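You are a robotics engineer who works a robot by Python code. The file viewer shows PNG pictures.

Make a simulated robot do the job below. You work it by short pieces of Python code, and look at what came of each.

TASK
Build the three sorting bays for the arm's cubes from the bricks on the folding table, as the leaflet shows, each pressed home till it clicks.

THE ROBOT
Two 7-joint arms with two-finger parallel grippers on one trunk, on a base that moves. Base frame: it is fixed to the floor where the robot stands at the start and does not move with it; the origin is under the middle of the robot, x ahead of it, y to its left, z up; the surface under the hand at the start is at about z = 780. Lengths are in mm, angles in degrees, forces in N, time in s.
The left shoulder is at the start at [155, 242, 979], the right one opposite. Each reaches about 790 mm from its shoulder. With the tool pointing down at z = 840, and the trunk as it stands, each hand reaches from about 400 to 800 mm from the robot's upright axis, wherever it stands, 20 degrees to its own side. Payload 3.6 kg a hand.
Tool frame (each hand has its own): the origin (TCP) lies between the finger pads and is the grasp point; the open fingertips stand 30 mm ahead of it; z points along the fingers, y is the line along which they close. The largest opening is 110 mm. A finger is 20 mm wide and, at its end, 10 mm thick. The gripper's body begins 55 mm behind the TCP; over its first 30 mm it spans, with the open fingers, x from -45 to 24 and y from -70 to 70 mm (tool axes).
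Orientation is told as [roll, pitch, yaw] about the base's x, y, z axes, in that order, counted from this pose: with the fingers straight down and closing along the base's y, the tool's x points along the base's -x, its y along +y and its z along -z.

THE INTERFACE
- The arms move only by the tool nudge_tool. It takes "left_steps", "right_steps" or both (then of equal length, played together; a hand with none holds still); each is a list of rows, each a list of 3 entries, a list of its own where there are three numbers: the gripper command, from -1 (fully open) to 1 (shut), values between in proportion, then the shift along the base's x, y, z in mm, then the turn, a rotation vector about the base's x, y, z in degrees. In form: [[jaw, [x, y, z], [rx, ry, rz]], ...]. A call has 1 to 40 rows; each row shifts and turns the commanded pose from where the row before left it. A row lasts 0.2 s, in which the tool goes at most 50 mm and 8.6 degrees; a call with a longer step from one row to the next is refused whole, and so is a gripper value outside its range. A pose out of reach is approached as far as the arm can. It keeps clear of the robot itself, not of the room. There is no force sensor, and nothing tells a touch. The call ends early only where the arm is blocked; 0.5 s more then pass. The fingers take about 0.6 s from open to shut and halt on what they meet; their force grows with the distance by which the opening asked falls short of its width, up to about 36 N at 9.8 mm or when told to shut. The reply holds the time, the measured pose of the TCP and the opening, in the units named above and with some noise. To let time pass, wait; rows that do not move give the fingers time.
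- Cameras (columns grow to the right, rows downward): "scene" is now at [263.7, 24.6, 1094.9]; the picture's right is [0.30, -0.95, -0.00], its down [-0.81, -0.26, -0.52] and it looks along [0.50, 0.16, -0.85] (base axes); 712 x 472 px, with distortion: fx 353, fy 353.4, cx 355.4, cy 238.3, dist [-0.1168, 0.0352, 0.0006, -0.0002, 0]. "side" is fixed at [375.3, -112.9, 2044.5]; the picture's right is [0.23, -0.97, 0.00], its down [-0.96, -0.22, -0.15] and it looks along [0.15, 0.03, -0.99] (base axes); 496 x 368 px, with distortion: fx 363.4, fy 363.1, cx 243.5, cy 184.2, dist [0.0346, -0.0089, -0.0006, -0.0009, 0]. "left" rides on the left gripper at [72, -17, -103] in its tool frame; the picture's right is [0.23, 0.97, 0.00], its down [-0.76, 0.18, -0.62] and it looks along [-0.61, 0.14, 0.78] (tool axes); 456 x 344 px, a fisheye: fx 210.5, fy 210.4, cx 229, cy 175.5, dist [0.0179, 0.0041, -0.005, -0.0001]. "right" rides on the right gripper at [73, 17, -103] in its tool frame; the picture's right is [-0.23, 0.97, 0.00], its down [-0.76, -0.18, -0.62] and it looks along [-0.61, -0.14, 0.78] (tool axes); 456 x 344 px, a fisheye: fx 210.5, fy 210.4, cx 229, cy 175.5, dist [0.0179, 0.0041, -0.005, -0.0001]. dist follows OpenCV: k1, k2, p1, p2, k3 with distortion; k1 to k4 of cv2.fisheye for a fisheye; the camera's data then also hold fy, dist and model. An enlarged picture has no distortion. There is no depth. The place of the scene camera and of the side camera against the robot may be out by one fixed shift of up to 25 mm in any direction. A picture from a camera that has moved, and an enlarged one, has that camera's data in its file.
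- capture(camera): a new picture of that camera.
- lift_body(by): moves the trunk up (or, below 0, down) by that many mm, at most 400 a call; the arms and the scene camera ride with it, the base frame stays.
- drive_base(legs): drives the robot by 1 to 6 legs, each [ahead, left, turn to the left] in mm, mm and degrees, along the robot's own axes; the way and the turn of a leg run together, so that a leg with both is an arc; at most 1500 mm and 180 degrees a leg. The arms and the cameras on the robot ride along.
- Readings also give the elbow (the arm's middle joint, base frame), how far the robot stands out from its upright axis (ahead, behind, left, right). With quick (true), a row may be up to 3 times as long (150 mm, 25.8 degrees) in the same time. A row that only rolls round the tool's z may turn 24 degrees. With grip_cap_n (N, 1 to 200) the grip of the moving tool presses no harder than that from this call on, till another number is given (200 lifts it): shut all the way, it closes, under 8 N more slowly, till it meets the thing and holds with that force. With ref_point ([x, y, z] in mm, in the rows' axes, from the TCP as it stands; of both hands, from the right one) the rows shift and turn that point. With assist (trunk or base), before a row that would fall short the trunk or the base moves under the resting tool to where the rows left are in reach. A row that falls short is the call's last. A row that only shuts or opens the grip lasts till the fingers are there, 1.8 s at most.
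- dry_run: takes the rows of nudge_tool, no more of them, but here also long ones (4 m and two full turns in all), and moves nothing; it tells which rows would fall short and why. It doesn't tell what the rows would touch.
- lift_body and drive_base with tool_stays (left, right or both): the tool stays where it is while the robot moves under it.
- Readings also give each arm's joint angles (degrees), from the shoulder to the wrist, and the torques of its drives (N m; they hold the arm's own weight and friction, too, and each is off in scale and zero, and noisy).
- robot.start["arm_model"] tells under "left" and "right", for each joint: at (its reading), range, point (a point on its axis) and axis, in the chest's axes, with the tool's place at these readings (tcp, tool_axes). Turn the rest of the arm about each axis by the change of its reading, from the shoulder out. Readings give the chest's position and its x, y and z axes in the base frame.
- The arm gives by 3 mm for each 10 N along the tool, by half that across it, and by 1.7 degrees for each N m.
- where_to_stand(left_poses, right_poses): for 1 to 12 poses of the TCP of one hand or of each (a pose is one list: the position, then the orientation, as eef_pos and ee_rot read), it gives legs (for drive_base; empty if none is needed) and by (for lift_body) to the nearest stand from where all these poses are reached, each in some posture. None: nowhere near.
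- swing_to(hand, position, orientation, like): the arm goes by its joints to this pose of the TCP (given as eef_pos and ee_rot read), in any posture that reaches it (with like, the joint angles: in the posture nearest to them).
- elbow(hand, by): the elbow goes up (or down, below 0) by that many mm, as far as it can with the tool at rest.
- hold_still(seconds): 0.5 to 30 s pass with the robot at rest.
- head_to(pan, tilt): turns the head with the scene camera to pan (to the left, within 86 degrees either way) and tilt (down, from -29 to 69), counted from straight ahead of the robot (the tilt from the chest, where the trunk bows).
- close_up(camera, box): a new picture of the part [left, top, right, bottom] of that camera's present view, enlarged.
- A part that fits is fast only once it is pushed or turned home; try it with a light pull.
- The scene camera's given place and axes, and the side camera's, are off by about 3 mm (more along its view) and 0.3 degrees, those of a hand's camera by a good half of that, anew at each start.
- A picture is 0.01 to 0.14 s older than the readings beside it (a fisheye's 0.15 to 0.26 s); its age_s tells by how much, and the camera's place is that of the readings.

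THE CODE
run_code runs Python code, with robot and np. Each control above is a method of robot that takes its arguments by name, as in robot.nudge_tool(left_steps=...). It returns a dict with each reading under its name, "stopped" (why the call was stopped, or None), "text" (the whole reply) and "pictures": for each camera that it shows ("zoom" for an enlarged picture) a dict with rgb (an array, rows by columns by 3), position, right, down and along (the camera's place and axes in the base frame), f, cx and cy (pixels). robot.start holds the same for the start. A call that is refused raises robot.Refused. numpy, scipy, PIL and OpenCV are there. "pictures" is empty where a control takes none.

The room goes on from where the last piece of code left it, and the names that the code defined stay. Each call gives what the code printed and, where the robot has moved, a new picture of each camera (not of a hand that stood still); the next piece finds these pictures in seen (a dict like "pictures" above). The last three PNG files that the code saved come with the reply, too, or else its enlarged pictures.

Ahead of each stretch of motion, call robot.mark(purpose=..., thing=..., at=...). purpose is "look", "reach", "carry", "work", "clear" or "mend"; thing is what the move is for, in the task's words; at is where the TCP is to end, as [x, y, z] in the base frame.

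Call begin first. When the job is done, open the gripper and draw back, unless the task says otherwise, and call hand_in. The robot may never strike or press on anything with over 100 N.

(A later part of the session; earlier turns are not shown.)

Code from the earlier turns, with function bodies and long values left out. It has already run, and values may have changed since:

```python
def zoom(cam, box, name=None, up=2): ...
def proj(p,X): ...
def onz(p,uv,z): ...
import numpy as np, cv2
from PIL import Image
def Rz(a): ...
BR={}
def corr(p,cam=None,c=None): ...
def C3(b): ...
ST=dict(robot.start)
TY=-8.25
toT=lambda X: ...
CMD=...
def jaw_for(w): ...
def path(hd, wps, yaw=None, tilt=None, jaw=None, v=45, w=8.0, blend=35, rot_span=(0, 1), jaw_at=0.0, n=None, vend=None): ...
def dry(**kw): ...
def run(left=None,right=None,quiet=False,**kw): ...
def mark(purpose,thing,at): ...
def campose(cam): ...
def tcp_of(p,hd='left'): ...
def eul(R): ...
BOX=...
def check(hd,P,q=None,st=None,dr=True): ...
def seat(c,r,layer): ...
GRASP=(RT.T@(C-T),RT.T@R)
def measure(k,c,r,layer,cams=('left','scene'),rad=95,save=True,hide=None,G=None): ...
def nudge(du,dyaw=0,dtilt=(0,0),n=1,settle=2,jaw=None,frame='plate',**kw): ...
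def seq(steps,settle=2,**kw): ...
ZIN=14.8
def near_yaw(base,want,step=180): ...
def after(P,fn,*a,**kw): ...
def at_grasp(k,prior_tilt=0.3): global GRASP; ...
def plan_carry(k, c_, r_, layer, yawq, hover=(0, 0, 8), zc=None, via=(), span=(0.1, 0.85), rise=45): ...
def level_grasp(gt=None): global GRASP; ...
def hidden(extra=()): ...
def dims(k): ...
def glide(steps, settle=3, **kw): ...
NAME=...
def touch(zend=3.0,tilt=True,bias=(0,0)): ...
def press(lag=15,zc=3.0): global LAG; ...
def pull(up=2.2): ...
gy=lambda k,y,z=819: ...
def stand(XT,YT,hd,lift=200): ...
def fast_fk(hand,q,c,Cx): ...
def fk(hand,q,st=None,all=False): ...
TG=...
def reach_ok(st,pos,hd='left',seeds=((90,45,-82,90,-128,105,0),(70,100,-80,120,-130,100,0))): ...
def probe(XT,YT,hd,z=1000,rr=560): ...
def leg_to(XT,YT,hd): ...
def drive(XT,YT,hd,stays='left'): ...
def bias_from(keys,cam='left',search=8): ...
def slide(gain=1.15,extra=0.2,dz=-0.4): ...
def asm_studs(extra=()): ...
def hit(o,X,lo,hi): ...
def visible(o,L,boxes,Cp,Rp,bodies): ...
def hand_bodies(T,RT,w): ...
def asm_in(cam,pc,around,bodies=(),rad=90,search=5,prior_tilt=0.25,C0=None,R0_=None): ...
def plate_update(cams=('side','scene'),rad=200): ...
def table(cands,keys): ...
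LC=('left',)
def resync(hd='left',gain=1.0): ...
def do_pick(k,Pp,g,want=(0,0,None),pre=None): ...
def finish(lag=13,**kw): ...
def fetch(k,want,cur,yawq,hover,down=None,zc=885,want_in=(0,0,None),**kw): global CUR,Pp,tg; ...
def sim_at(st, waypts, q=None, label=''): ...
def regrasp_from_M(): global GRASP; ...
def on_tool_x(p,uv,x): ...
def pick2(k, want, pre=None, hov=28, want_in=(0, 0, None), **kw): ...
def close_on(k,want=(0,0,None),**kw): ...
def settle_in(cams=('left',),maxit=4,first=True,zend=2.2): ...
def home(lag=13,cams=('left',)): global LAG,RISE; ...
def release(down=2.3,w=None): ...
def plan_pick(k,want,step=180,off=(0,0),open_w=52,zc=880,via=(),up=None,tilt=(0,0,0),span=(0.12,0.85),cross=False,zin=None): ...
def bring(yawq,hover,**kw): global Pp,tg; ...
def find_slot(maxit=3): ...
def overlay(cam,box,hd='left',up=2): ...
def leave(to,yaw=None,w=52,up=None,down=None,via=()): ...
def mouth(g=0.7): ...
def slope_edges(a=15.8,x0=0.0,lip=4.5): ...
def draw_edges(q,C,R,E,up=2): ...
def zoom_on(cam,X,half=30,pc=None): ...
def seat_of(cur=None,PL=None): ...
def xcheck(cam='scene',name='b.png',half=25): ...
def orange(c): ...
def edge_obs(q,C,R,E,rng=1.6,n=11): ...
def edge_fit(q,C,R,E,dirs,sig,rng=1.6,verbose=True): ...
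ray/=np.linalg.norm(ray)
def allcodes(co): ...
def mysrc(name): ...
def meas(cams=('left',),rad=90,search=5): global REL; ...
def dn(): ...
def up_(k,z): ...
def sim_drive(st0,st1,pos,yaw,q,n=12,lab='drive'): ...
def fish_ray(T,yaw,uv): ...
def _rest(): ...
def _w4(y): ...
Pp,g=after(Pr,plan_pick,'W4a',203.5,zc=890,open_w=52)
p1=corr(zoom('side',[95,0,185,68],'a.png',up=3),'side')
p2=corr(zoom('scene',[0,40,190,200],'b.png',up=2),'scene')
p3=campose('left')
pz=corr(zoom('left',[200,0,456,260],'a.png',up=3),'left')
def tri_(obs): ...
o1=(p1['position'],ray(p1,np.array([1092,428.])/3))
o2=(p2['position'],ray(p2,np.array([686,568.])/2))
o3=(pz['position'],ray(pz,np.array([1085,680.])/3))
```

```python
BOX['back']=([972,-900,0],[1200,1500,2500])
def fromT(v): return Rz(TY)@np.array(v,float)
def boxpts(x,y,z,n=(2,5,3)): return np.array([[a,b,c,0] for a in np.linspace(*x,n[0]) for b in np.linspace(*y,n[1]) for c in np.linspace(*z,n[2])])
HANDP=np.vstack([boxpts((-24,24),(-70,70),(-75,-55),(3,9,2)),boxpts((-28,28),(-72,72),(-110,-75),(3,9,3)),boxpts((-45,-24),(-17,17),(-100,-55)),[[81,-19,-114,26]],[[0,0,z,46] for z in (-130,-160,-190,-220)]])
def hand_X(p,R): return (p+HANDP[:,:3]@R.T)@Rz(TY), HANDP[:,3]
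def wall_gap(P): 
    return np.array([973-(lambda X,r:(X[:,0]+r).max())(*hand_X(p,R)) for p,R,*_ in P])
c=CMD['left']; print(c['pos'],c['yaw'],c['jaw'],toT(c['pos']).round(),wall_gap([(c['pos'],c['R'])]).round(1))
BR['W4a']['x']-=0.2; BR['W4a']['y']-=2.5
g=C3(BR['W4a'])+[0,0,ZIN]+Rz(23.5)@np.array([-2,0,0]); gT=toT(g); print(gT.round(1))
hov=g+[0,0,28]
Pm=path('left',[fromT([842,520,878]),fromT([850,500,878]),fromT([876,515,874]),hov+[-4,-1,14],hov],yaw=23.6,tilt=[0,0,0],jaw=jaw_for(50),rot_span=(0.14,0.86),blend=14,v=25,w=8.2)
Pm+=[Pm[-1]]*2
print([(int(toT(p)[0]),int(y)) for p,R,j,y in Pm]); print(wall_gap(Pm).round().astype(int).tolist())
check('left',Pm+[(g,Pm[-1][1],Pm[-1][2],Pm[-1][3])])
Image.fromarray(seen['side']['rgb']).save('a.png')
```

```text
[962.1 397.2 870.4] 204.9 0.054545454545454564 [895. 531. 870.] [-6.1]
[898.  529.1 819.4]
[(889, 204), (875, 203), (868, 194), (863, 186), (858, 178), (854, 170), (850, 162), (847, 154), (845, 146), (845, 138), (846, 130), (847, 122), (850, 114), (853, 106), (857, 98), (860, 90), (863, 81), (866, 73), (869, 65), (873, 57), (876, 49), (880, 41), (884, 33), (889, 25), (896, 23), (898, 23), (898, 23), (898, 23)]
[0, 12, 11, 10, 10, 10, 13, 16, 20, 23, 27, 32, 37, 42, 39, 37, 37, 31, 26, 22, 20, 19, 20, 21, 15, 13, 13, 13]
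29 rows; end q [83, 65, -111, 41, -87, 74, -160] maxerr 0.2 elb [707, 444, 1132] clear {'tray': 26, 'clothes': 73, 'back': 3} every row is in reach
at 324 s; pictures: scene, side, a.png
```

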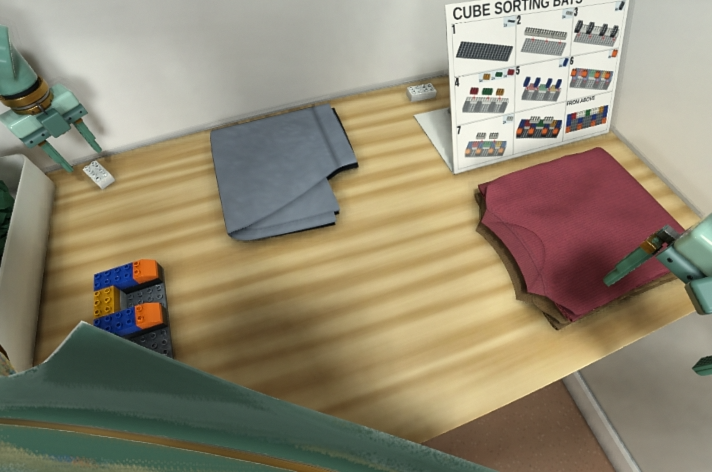

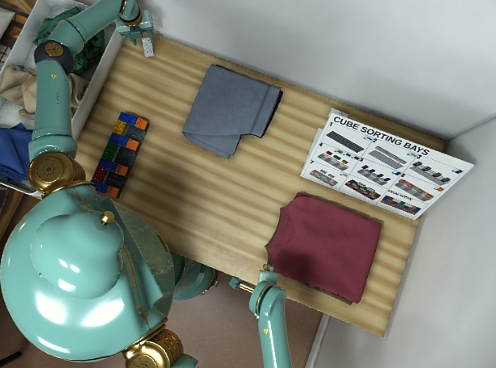

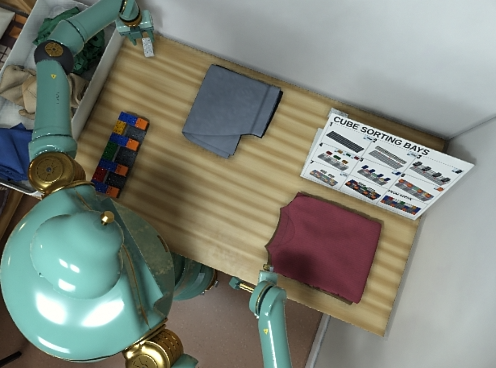

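```python
Pm=path('left',[fromT([836,520,878]),fromT([846,502,878]),fromT([872,516,874]),hov+[-4,-1,14],hov],yaw=23.6,tilt=[0,0,0],jaw=jaw_for(50),rot_span=(0.2,0.86),blend=14,v=25,w=8.2)
Pm+=[Pm[-1]]*2
print(wall_gap(Pm).round().astype(int).tolist())
t=dry(left=Pm); assert 'every row' in t and wall_gap(Pm)[1:].min()>11
mark('mend',NAME['W4a'],hov); run(left=Pm)
Image.fromarray(at_grasp('W4a')).save('a.png')
print(wall_gap([(ST['left_T'],ST['left_R'])]))
pr=corr(zoom('side',[105,0,180,56],'b.png',up=3),'side')
p3=campose('left'); Image.fromarray(p3['rgb']).resize((912,688),Image.LANCZOS).save('c.png')
```

```text
[0, 17, 21, 19, 18, 19, 20, 22, 24, 26, 28, 31, 35, 39, 42, 40, 39, 38, 32, 27, 24, 22, 21, 21, 22, 15, 13, 13, 13]
t=329.5 left tcp [964.8 393.3 847.3] [ 0.11 -0.18 23.49] err [ 0.1 -1.5 -0.2] [ 0.17 -0.12 -0.11] w 50.4 q [87, 68, -109, 46, -93, 78, -158] elb [701, 457, 1147]
W4a in tool [-4.41  0.67 42.91] yaw diff 0.09 n 8 rms 0.01 vs map [ 2.1  0.2 -0.3]
[13.08405964]
at 330 s; pictures: scene, left, side, a.png, b.png, c.png
```

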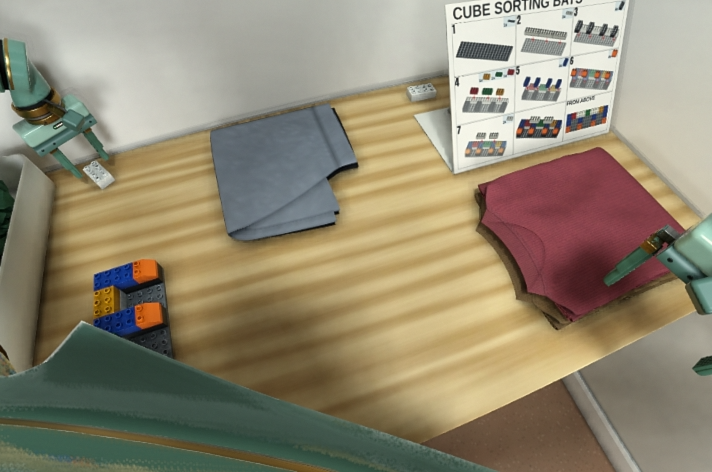

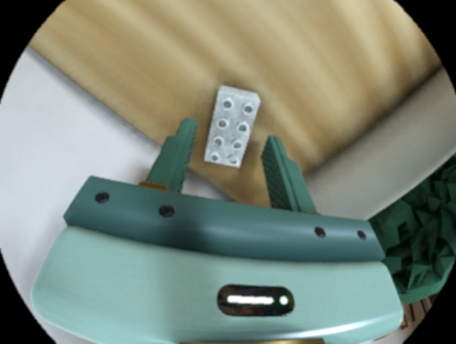

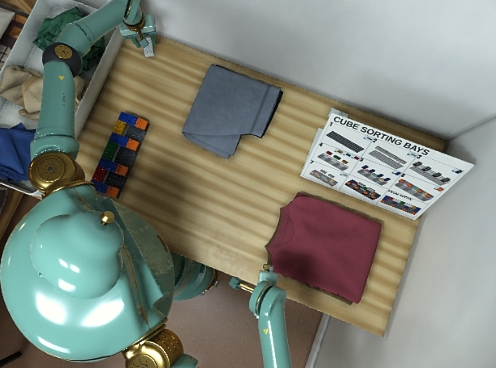

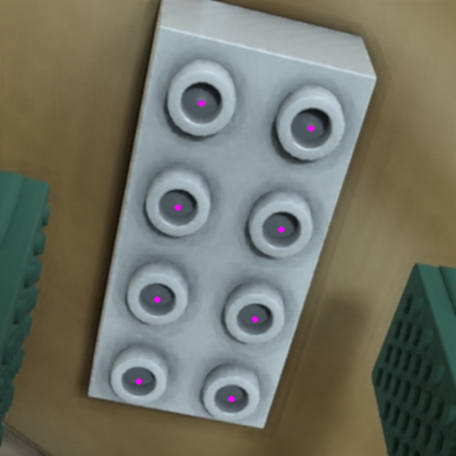

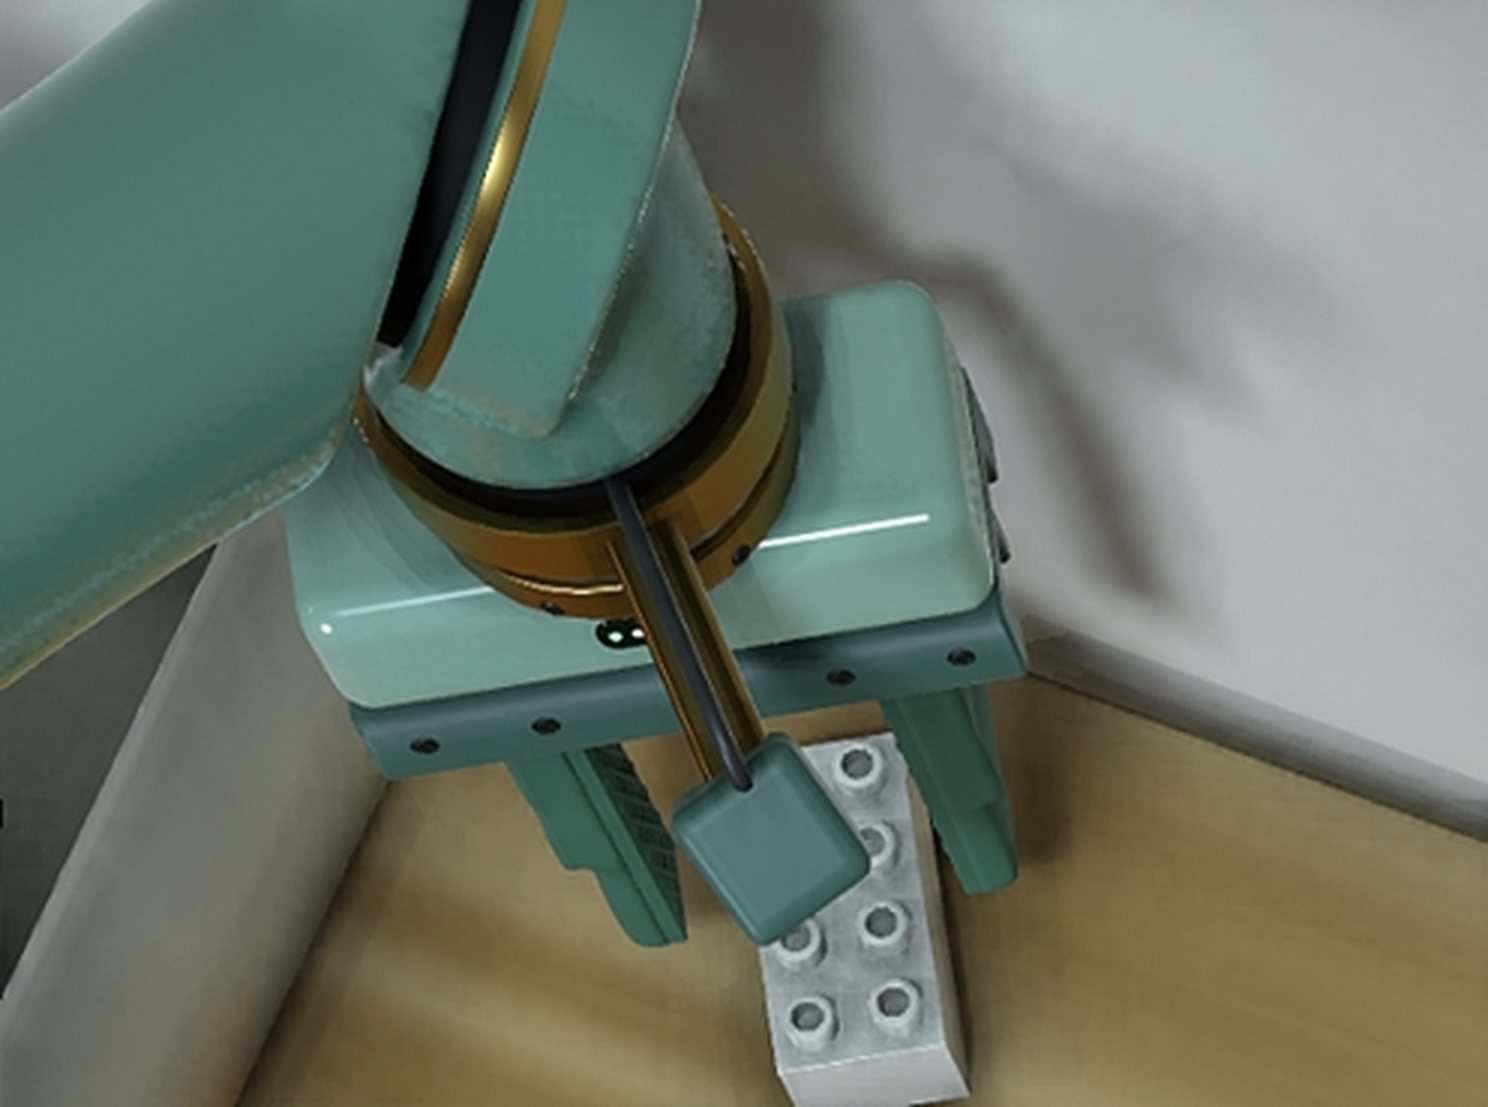

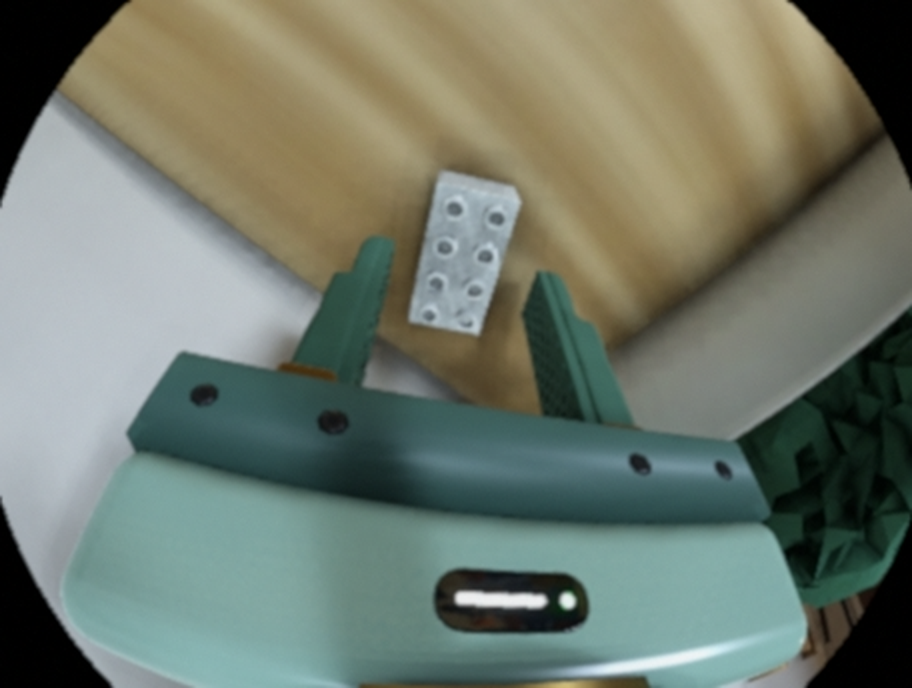

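```python
w=np.array([-1.8,0,ZIN]); d=ST['left_R']@(GRASP[0]-w); c=CMD['left']; p=c['pos']
Pd=path('left',[p+[d[0],d[1],d[2]*0.4],p+d],v=12,blend=4); Pd+=[Pd[-1]]*2
print(d.round(1),wall_gap(Pd).round(1))
mark('reach',NAME['W4a'],p+d); run(left=Pd); at_grasp('W4a')
assert np.linalg.norm(GRASP[0]-w)<5
im=close_on('W4a',(-1.8,0,None)); level_grasp(); resync(gain=0.5); Image.fromarray(im).save('a.png')
CUR=('W4a',11.5,0.5,3); print(GRASP[0].round(2))
```

```text
[  2.2   1.7 -28.1] [12.8 11.7 11.3 11.3 11.3 11.3 11.3]
t=331.0 left tcp [966.8 395.8 818.9] [ 0.21 -0.07 23.41] err [-0.1 -0.7 -0.4] [ 0.22  0.02 -0.19] w 50.4 q [81, 65, -108, 39, -89, 75, -161] elb [707, 442, 1128]
W4a in tool [-1.72  1.37 14.75] yaw diff -0.03 n 8 rms 0.012 vs map [ 1.3  2.2 -0.4]
t=332.0 left tcp [965.2 395.7 819.5] [ 0.11 -0.11 23.55] err [-1.  -2.   0.1] [ 0.14 -0.06 -0.05] w 30.4 q [81, 65, -108, 40, -89, 75, -161] elb [705, 448, 1130]
W4a in tool [-1.3   0.15 15.2 ] yaw diff -0.1 n 8 rms 0.025 vs map [-0.1  0.8 -0.4]
[-1.3   0.15 15.2 ]
at 332 s; pictures: scene, left, side, a.png
```

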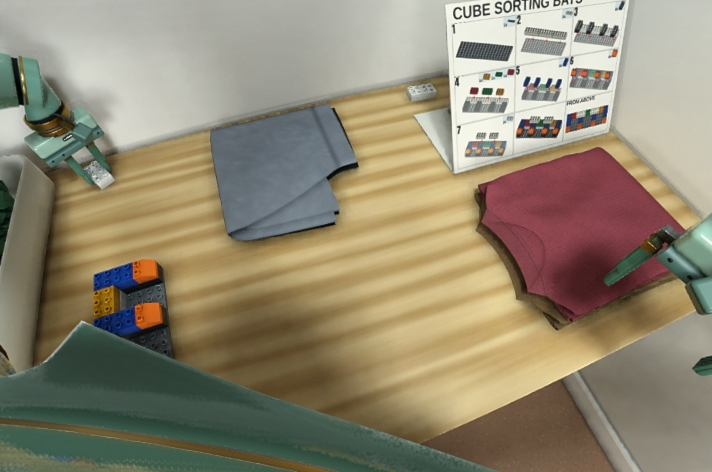

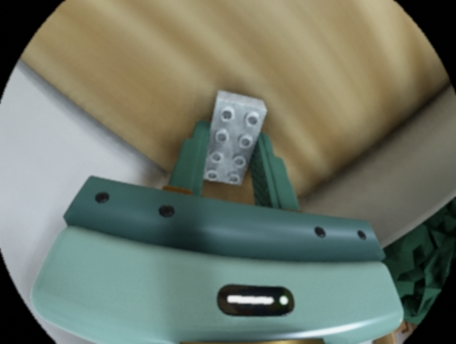

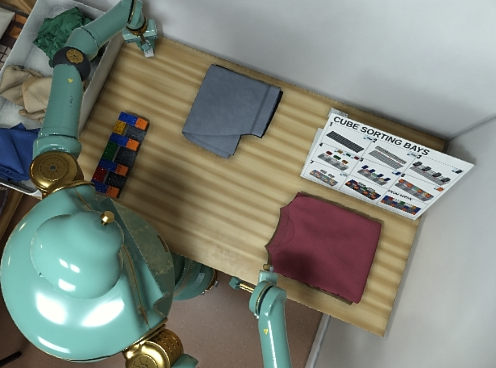

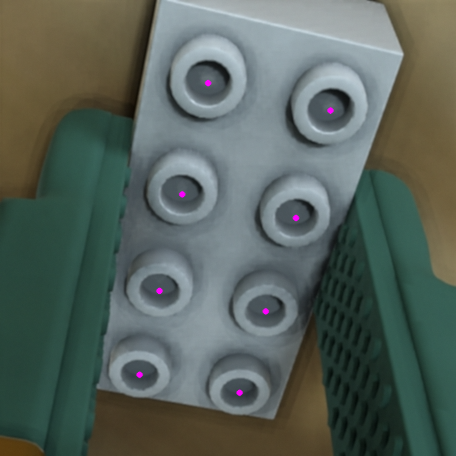

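```python
wait=np.array([695,398,915.]); c=CMD['left']
for yw,yp in ((5,-7),(100,173)):
    print('place yaw',yp)
    q0=sim_at(ST,[(c['pos'],23.5),(c['pos']+[-8,0,50],23.5),(wait,yw)],label='carry')
    for X2 in ((140,80,-34),(135,60,-30),(135,110,-38)):
        q1=sim_drive((148,268,-45.5),X2,wait,yw,q0,lab=str(X2))
        q2=sim_at(stand(*X2),[(wait,yw),(up_('w11',915),yp),(np.array(TG['w11']),yp)],q1,'w11')
Image.fromarray(seen['side']['rgb']).save('a.png')
```

```text
place yaw -7
carry 9 rows; end q [97, 114, -106, 132, -129, 91, -137] maxerr 0.2 elb [552, 639, 1178] clear {'tray': 43, 'clothes': 71, 'back': 7} 
(140, 80, -34) q [93, 111, -101, 108, -119, 88, -170] err 0.2
w11 5 rows; end q [84, 122, -110, 123, -121, 70, -170] maxerr 0.1 elb [387, 529, 1206] clear {} 
(135, 60, -30) q [91, 104, -99, 103, -118, 88, -172] err 0.2
w11 5 rows; end q [67, 114, -97, 118, -113, 62, -168] maxerr 0.2 elb [399, 515, 1232] clear {} 
(135, 110, -38) q [94, 115, -102, 112, -120, 89, -166] err 0.2
w11 5 rows; end q [96, 129, -116, 126, -129, 79, -171] maxerr 0.0 elb [379, 548, 1175] clear {} 
place yaw 173
carry 12 rows; end q [100, 114, -109, 132, -130, 93, -43] maxerr 0.2 elb [550, 640, 1171] clear {'tray': 43, 'clothes': 71, 'back': 7} 
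(140, 80, -34) q [98, 112, -104, 108, -122, 91, -76] err 0.2
w11 12 rows; end q [110, 129, -121, 123, -135, 91, -2] maxerr 0.0 elb [349, 529, 1130] clear {} 
(135, 60, -30) q [99, 105, -104, 103, -120, 91, -78] err 0.2
w11 12 rows; end q [109, 121, -121, 118, -131, 88, -2] maxerr 0.2 elb [350, 523, 1140] clear {} 
(135, 110, -38) q [98, 116, -104, 112, -122, 91, -72] err 0.2
w11 12 rows; end q [111, 134, -121, 126, -138, 93, 0] maxerr 0.0 elb [355, 544, 1124] clear {}
at 332 s; pictures: a.png
```

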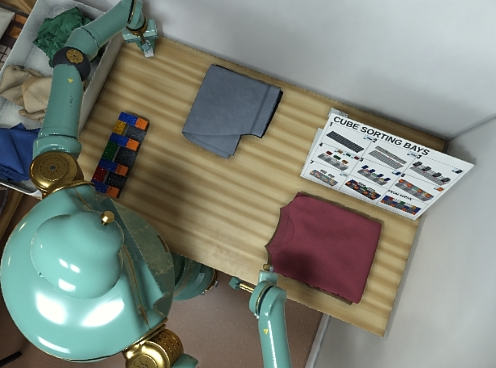

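```python
c=CMD['left']
Pp=path('left',[c['pos']+[-6,0,45],fromT([820,515,912]),wait],yaw=105,tilt=[0,0,0],rot_span=(0.25,1.0),blend=28); Pp+=[Pp[-1]]
print(wall_gap(Pp).round().astype(int).tolist()); check('left',Pp,dr=False); t=dry(left=Pp); assert 'every row' in t and wall_gap(Pp).min()>10
mark('carry',NAME['W4a'],TG['w11']); run(left=Pp)
drive(138,75,-33)
plate_update(('side','scene'))
Image.fromarray(campose('side')['rgb']).save('a.png')
```

```text
[14, 23, 56, 76, 94, 111, 129, 148, 169, 191, 209, 232, 255, 265, 265]
15 rows; end q [105, 115, -111, 132, -132, 96, -40] maxerr 0.1 elb [547, 641, 1162] clear {'tray': 32, 'clothes': 71, 'back': 5} 
t=335.1 left tcp [691.6 398.3 914.7] [ -0.05  -0.17 105.1 ] err [-3.4  0.3 -0.3] [ 0.17 -0.01  0.1 ] w 30.4 q [108, 115, -115, 132, -134, 97, -40] elb [544, 646, 1158]
leg [  90.8 -171.1   12.5]
base [145.7, 55.8, -32.9] T [136.  76.   0.] chest [189.6, 28.2, 1188.2] out [412.0, 320.0, 645.0, 586.0]
t=339.5 left tcp [692.  404.6 914.3] [  0.09  -0.35 105.56] err [-3.   6.6 -0.7] [0.31 0.18 0.56] w 30.4 q [105, 111, -109, 107, -124, 94, -73] elb [431, 520, 1166]
side plate [548.8  381.67 791.28] [548.74 381.51 791.68] [-0.12  0.01 -6.83] 87 0.16
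scene plate [550.08 379.7  791.67] [550.07 379.69 791.68] [-0.06 -0.01 -6.93] 61 0.07
at 339 s; pictures: scene, right, left, side, a.png
```

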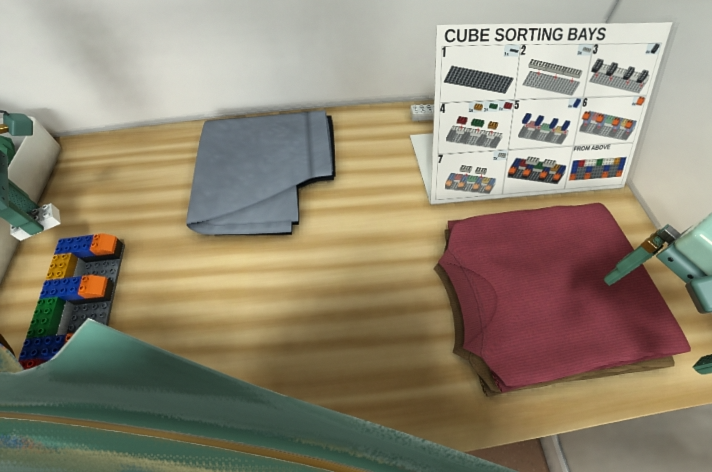

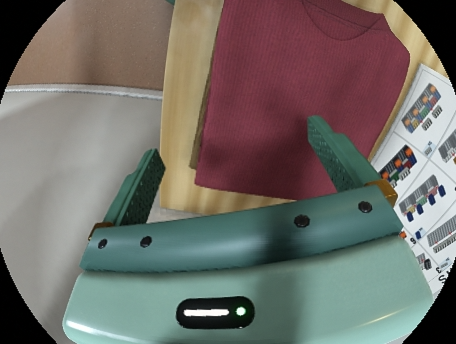

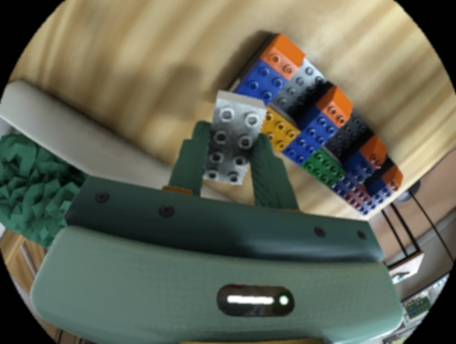

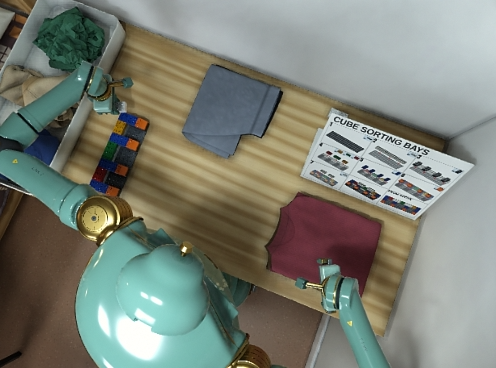

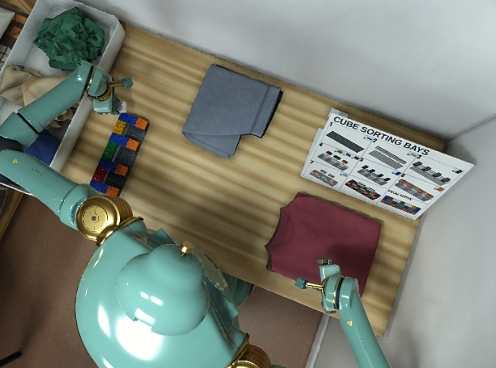

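```python
zoom('scene',[562,135,642,192],'a.png',up=2)
pa=corr(zoom('scene',[500,380,660,472],'b.png',up=2),'scene')
pb=corr(zoom('side',[290,290,400,368],'c.png',up=2),'side')
print(toT(ST['right_elbow']).round(),toT(ST['right_eef_pos']).round())
```

```text
[ 115. -484. 1211.] [ 346. -314.  985.]
at 339 s; pictures: a.png, b.png, c.png
```

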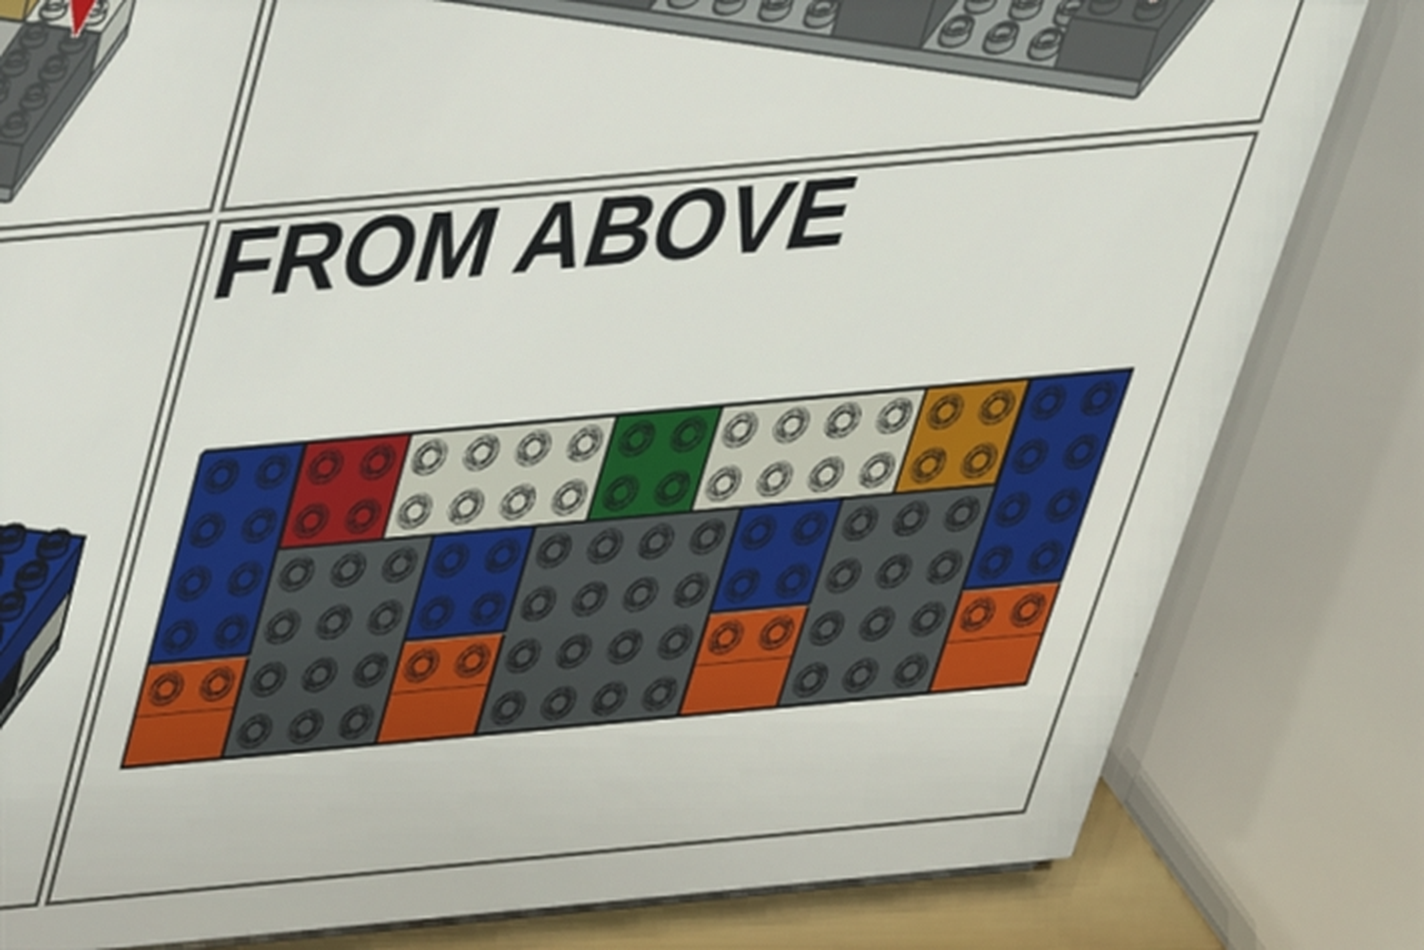

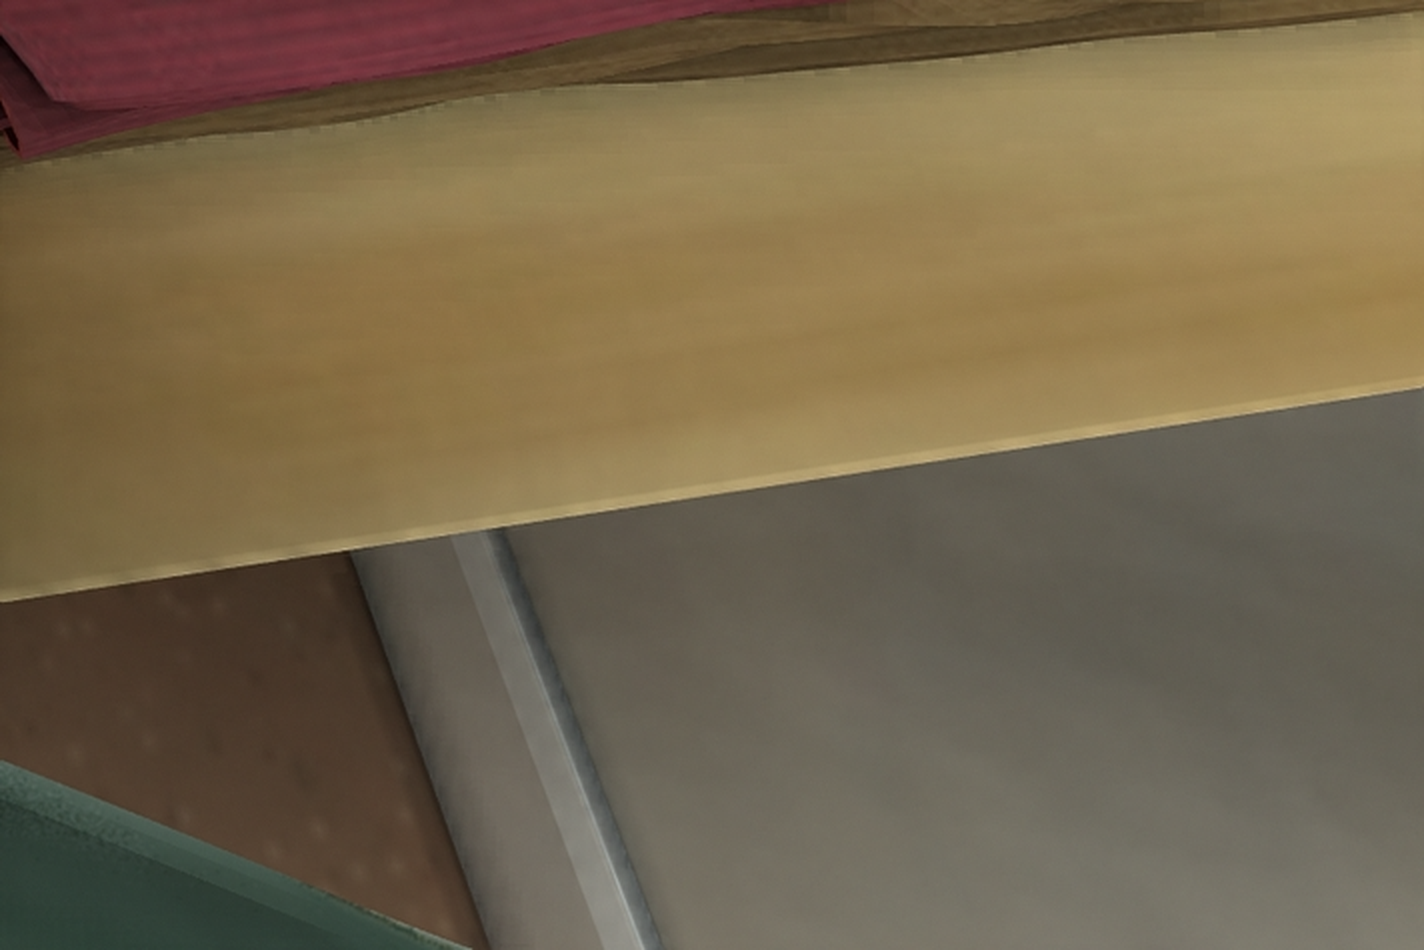

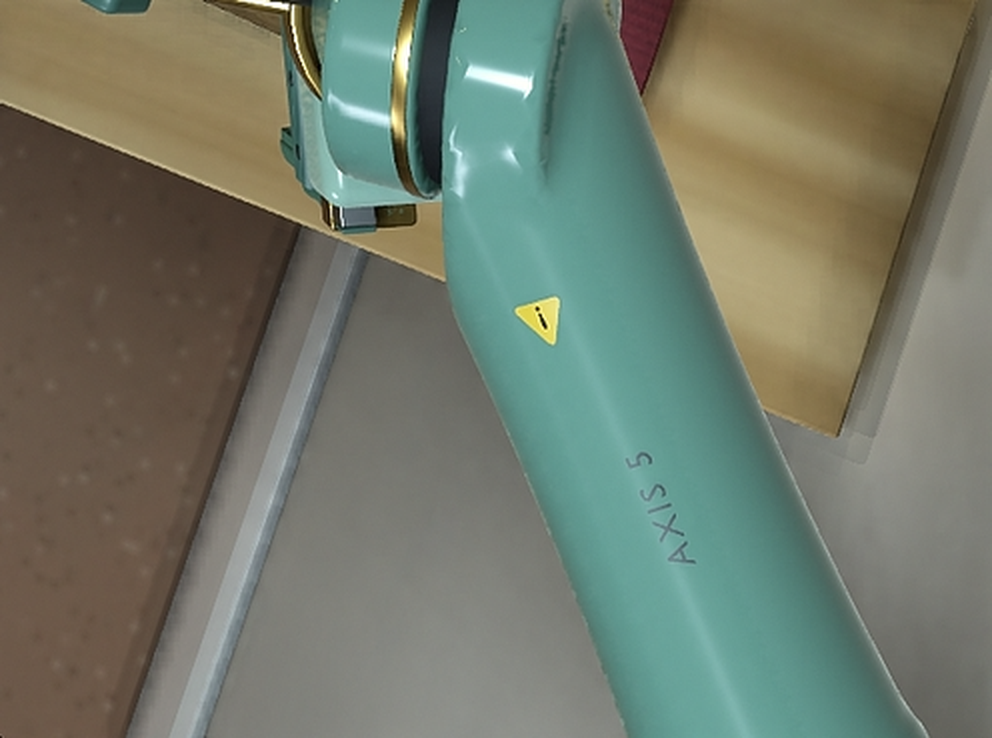

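```python
for uv in ((350,553),(490,945)): print('scene skirting',toT(onz(pa,np.array(uv)/2.,0)).round())
for uv in ((303,230),(130,735)): print('side skirting',toT(onz(pb,np.array(uv)/2.,0)).round())
for uv in ((840,436),(975,2)): print('table end',toT(onz(pb,np.array(uv)/2.,780.5)).round())
BR['PL'].update(x=549.2,y=380.6,yaw=-6.88)
Pp,tg=plan_carry(*CUR,173,hover=(0,0,9),zc=914,span=(0.0,0.8))
print([np.round(p[0]).tolist() for p in Pp[:3]])
check('left',Pp,dr=False); t=dry(left=Pp); assert 'every row' in t
mark('carry',NAME[CUR[0]],tg); run(left=Pp); meas(LC,search=6)
```

```text
scene skirting [ 213. -599.    0.]
scene skirting [  80. -600.    0.]
side skirting [ 169. -600.    0.]
side skirting [-135. -603.    0.]
table end [ 253. -601.  780.]
table end [ 419. -599.  780.]
[[688.0, 405.0, 914.0], [677.0, 405.0, 914.0], [667.0, 405.0, 914.0]]
15 rows; end q [116, 128, -122, 121, -138, 97, -5] maxerr 0.2 elb [345, 527, 1120] clear {} 
t=342.5 left tcp [601.1 405.6 874.9] [  0.06  -0.09 173.04] err [-0.9 -0.5  1.9] [ 0.04 -0.03 -0.19] w 30.4 q [115, 128, -120, 122, -137, 97, -6] elb [342, 526, 1120]
left: rel [ 0.2  -0.4  10.85] ang [-0.17 -0.02 -0.03] | brick n=8 rms=0.03 sd=[0.16 0.03 0.28] in tool [-1.32  0.08 15.42] | asm n=23 rms=0.13 [547.83 380.54 791.13] [ 0.26  0.25 -7.  ]
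REL [ 0.2  -0.4  10.85] [-0.17 -0.02 -0.03]
at 343 s; pictures: scene, left, side, a.png
```

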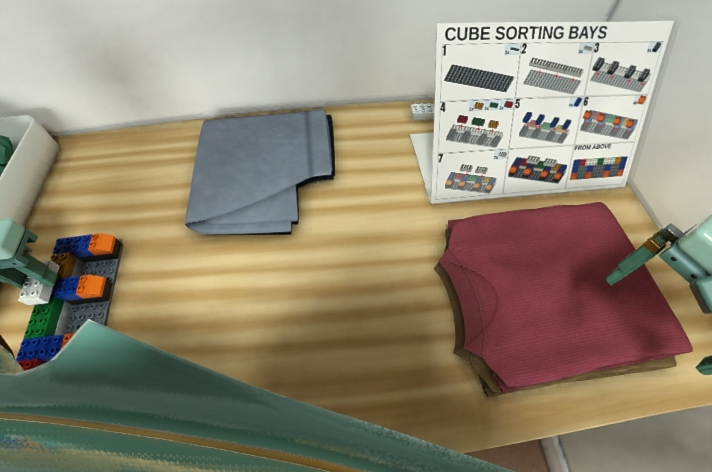

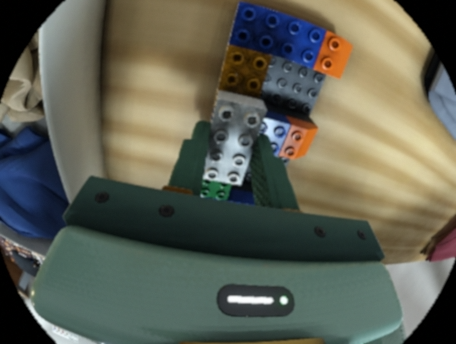

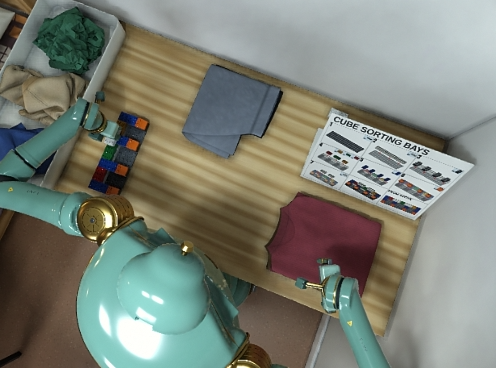

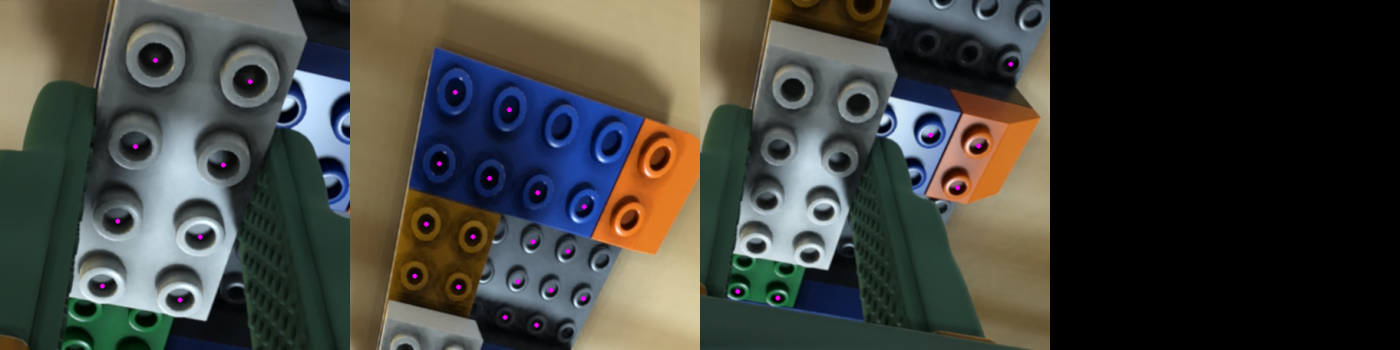

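```python
BOX['side']=([-900,-900,0],[1200,-608,2500])
ok=settle_in(LC); print(ok)
```

```text
t=344.0 left tcp [601.4 405.6 866.5] [ -0.04  -0.05 172.96] err [-0.5 -0.8  2.1] [-0.03 -0.08 -0.29] w 30.4 q [115, 128, -122, 121, -138, 95, -5] elb [342, 527, 1118]
left: rel [-0.29 -0.05  3.38] ang [ 0.08 -0.07 -0.12] | brick n=8 rms=0.03 sd=[0.16 0.03 0.28] in tool [-1.32  0.07 15.41] | asm n=23 rms=0.14 [548.57 379.94 790.21] [ 0.12  0.25 -6.98]
REL [-0.29 -0.05  3.38] [ 0.08 -0.07 -0.12]
True
at 344 s; pictures: scene, left, side, a.png
```

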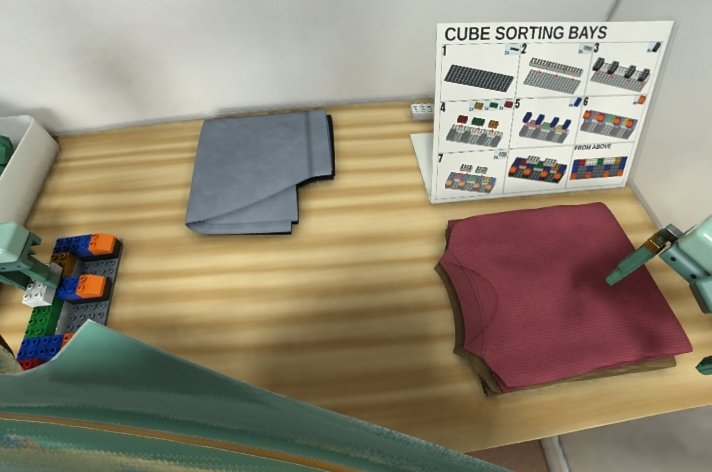

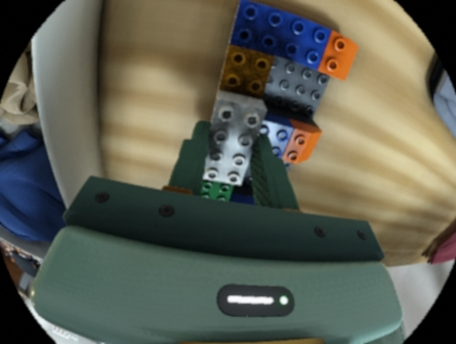

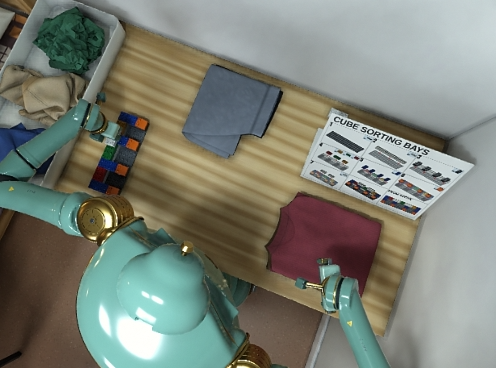

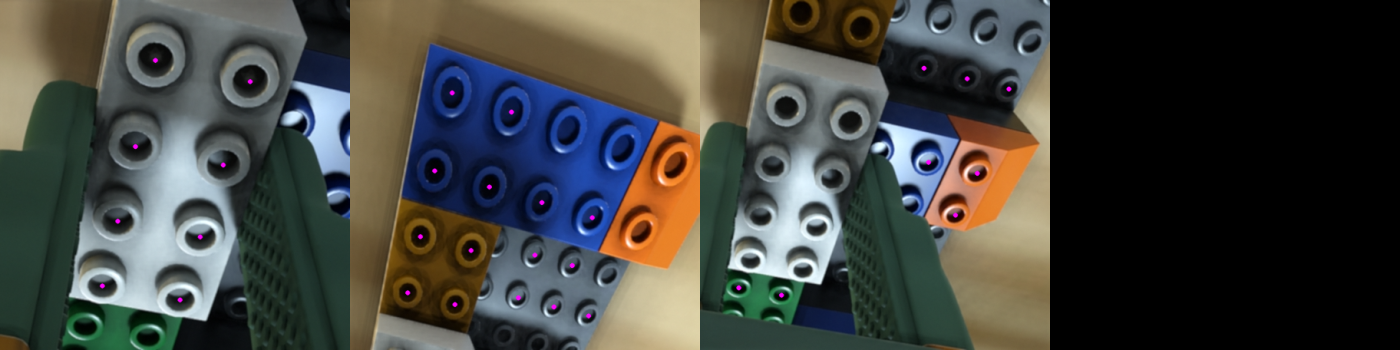

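```python
ok=home(lag=13); print(ok)
p_=zoom_on('scene',seat(11.5,0.5,3)-[0,0,20],half=34); Image.fromarray(p_['rgb']).resize((1424,950),Image.LANCZOS).save('b.png')
```

```text
t=345.5 left tcp [601.7 407.  861.5] [ -0.27  -0.04 172.94] err [-0.2  0.6 12.3] [ 0.2  -0.12 -0.32] w 30.4 q [116, 128, -124, 120, -138, 94, -4] elb [345, 527, 1115]
[-2.95, -2.61, -1.52, 1.59, 0.97, -0.7, 0.04]
left: rel [-0.27 -0.09 -0.11] ang [ 0.28 -0.07 -0.16] | brick n=8 rms=0.03 sd=[0.16 0.03 0.27] in tool [-0.84  0.06 12.03] | asm n=23 rms=0.15 [549.38 381.6  791.97] [ 0.28  0.21 -7.01]
REL [-0.27 -0.09 -0.11] [ 0.28 -0.07 -0.16]
t=346.8 left tcp [600.8 406.7 864.7] [ -0.1    0.22 173.  ] err [-1.1  0.2 -0. ] [-0.01 -0.36 -0.25] w 30.4 q [115, 128, -123, 122, -138, 94, -4] elb [342, 528, 1121]
left: rel [-0.26 -0.06 -0.08] ang [ 0.19 -0.03 -0.17] | brick n=8 rms=0.03 sd=[0.16 0.03 0.27] in tool [-0.85  0.09 12.05] | asm n=23 rms=0.13 [548.84 380.92 794.97] [ 0.16 -0.06 -6.93]
REL [-0.26 -0.06 -0.08] [ 0.19 -0.03 -0.17]
brick rose by 3.2
True
at 347 s; pictures: scene, side, a.png, b.png
```

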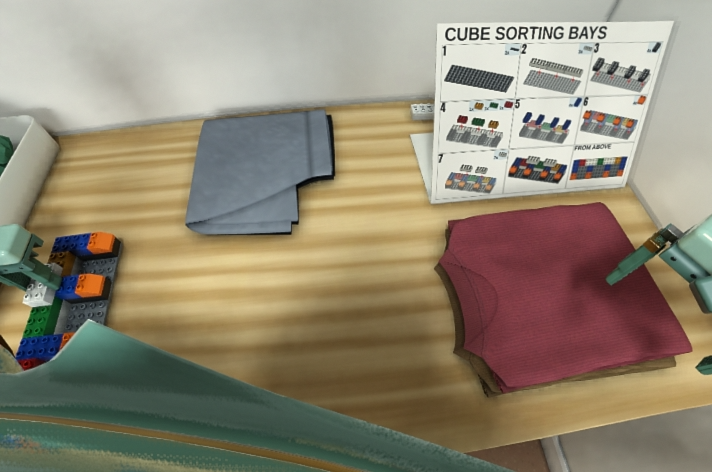

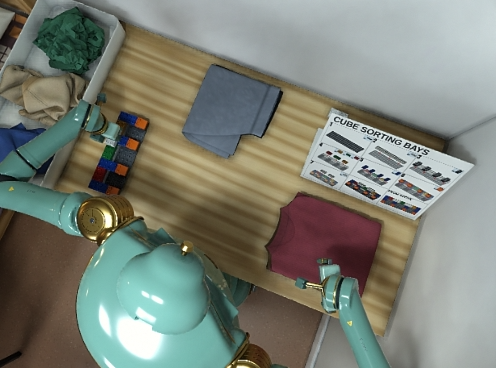

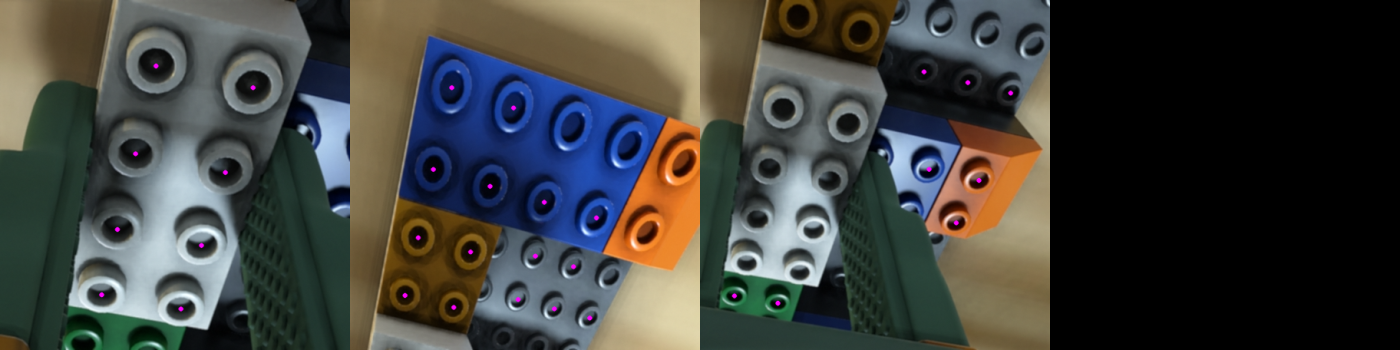

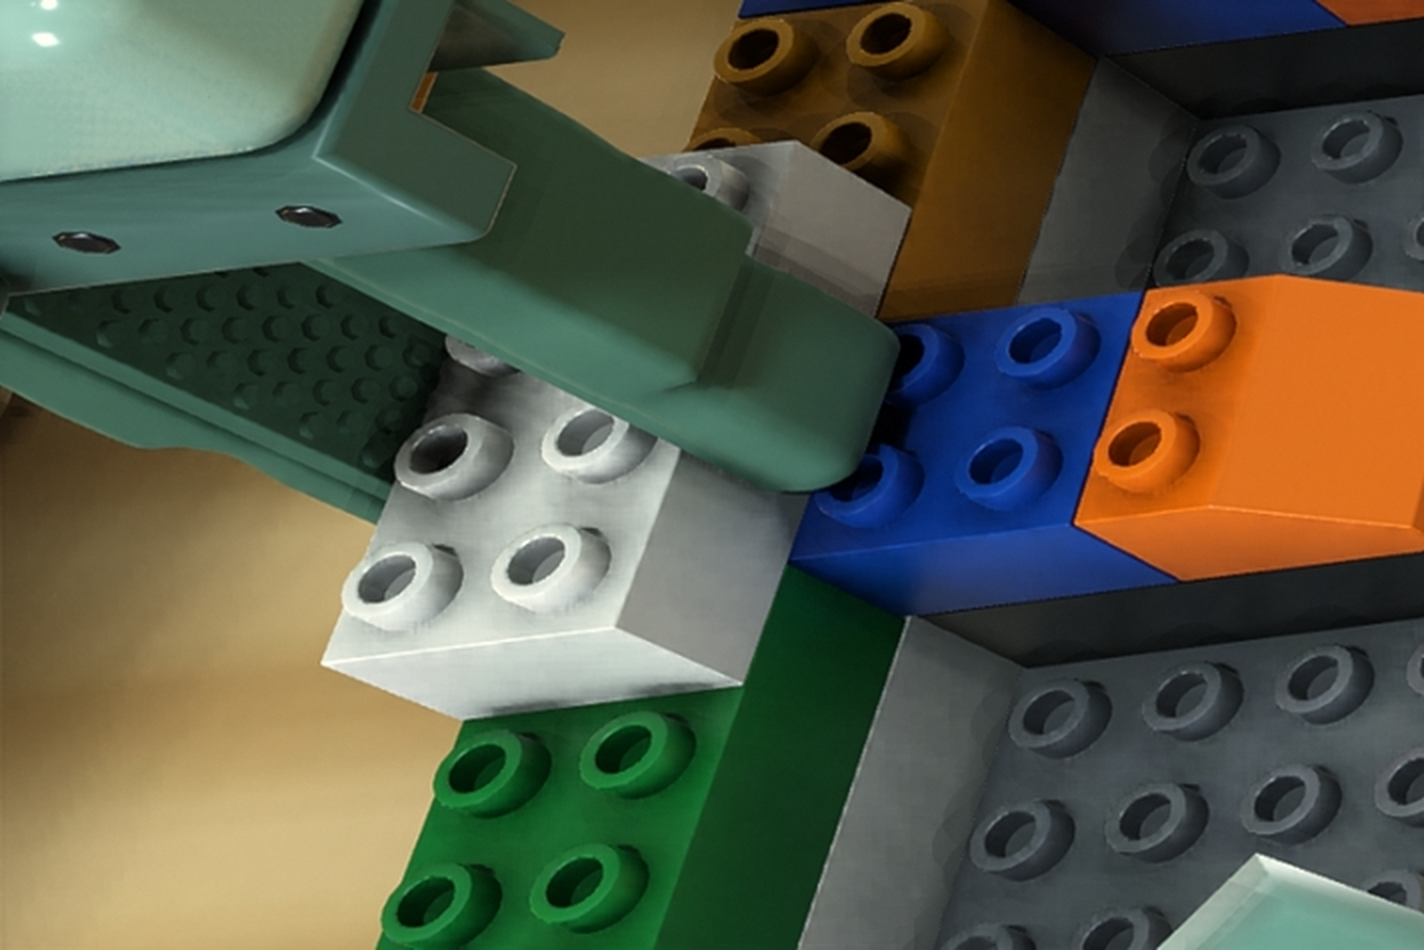

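```python
def wrist_frame(hd,q=None,st=None,T=None):
    q=ST[hd+'_joint angles'] if q is None else q
    T0,R,pts,ax=fk(hd,q,st,True); d0=0 if T is None else T-T0
    W=pts[5]+d0; e=-ax[4] if (pts[3]-pts[5])@ax[4]<0 else ax[4]; a=ax[5]; return W,e,a,np.cross(e,a),pts+d0
def grid_overlay(cam,hd,half,up=3):
    T=tcp_of(campose(hd),hd)[0]; W,e,a,n,pts=wrist_frame(hd,T=T)
    q=zoom_on(cam,W+e*70,half=half); im=cv2.resize(q['rgb'],None,fx=up,fy=up,interpolation=cv2.INTER_CUBIC)
    for s in range(-60,301,20):
        for t in range(-80,81,10):
            uv=(proj(q,W+e*s+a*t)+.5)*up-.5
            cv2.circle(im,tuple(int(v*8) for v in uv),24 if (t==0 or s==0) else 12,(255,0,0) if t==0 else (255,255,0) if t>0 else (255,0,255),-1,cv2.LINE_AA,3)
    v=(q['position']-W); v/=np.linalg.norm(v); print(hd,cam,'view in (e,a,n)',np.round([v@e,v@a,v@n],2),'a in T',toT(a).round(2),'e in T',toT(e).round(2),'elbow along e',round((pts[3]-W)@e,1),round((pts[3]-W)@a,1),round((pts[3]-W)@n,1))
    return im
Image.fromarray(grid_overlay('side','right',55)).save('a.png')
Image.fromarray(grid_overlay('side','left',45)).save('b.png')
```

```text
right side view in (e,a,n) [-0.11 -0.25 -0.81] a in T [-0.17  0.85 -0.5 ] e in T [-0.74 -0.67  0.12] elbow along e 288.0 -122.2 -12.7
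left side view in (e,a,n) [ 0.11  0.04 -0.86] a in T [-0.09  0.86  0.5 ] e in T [-0.91  0.38  0.19] elbow along e 288.0 127.1 -18.6
at 347 s; pictures: a.png, b.png
```

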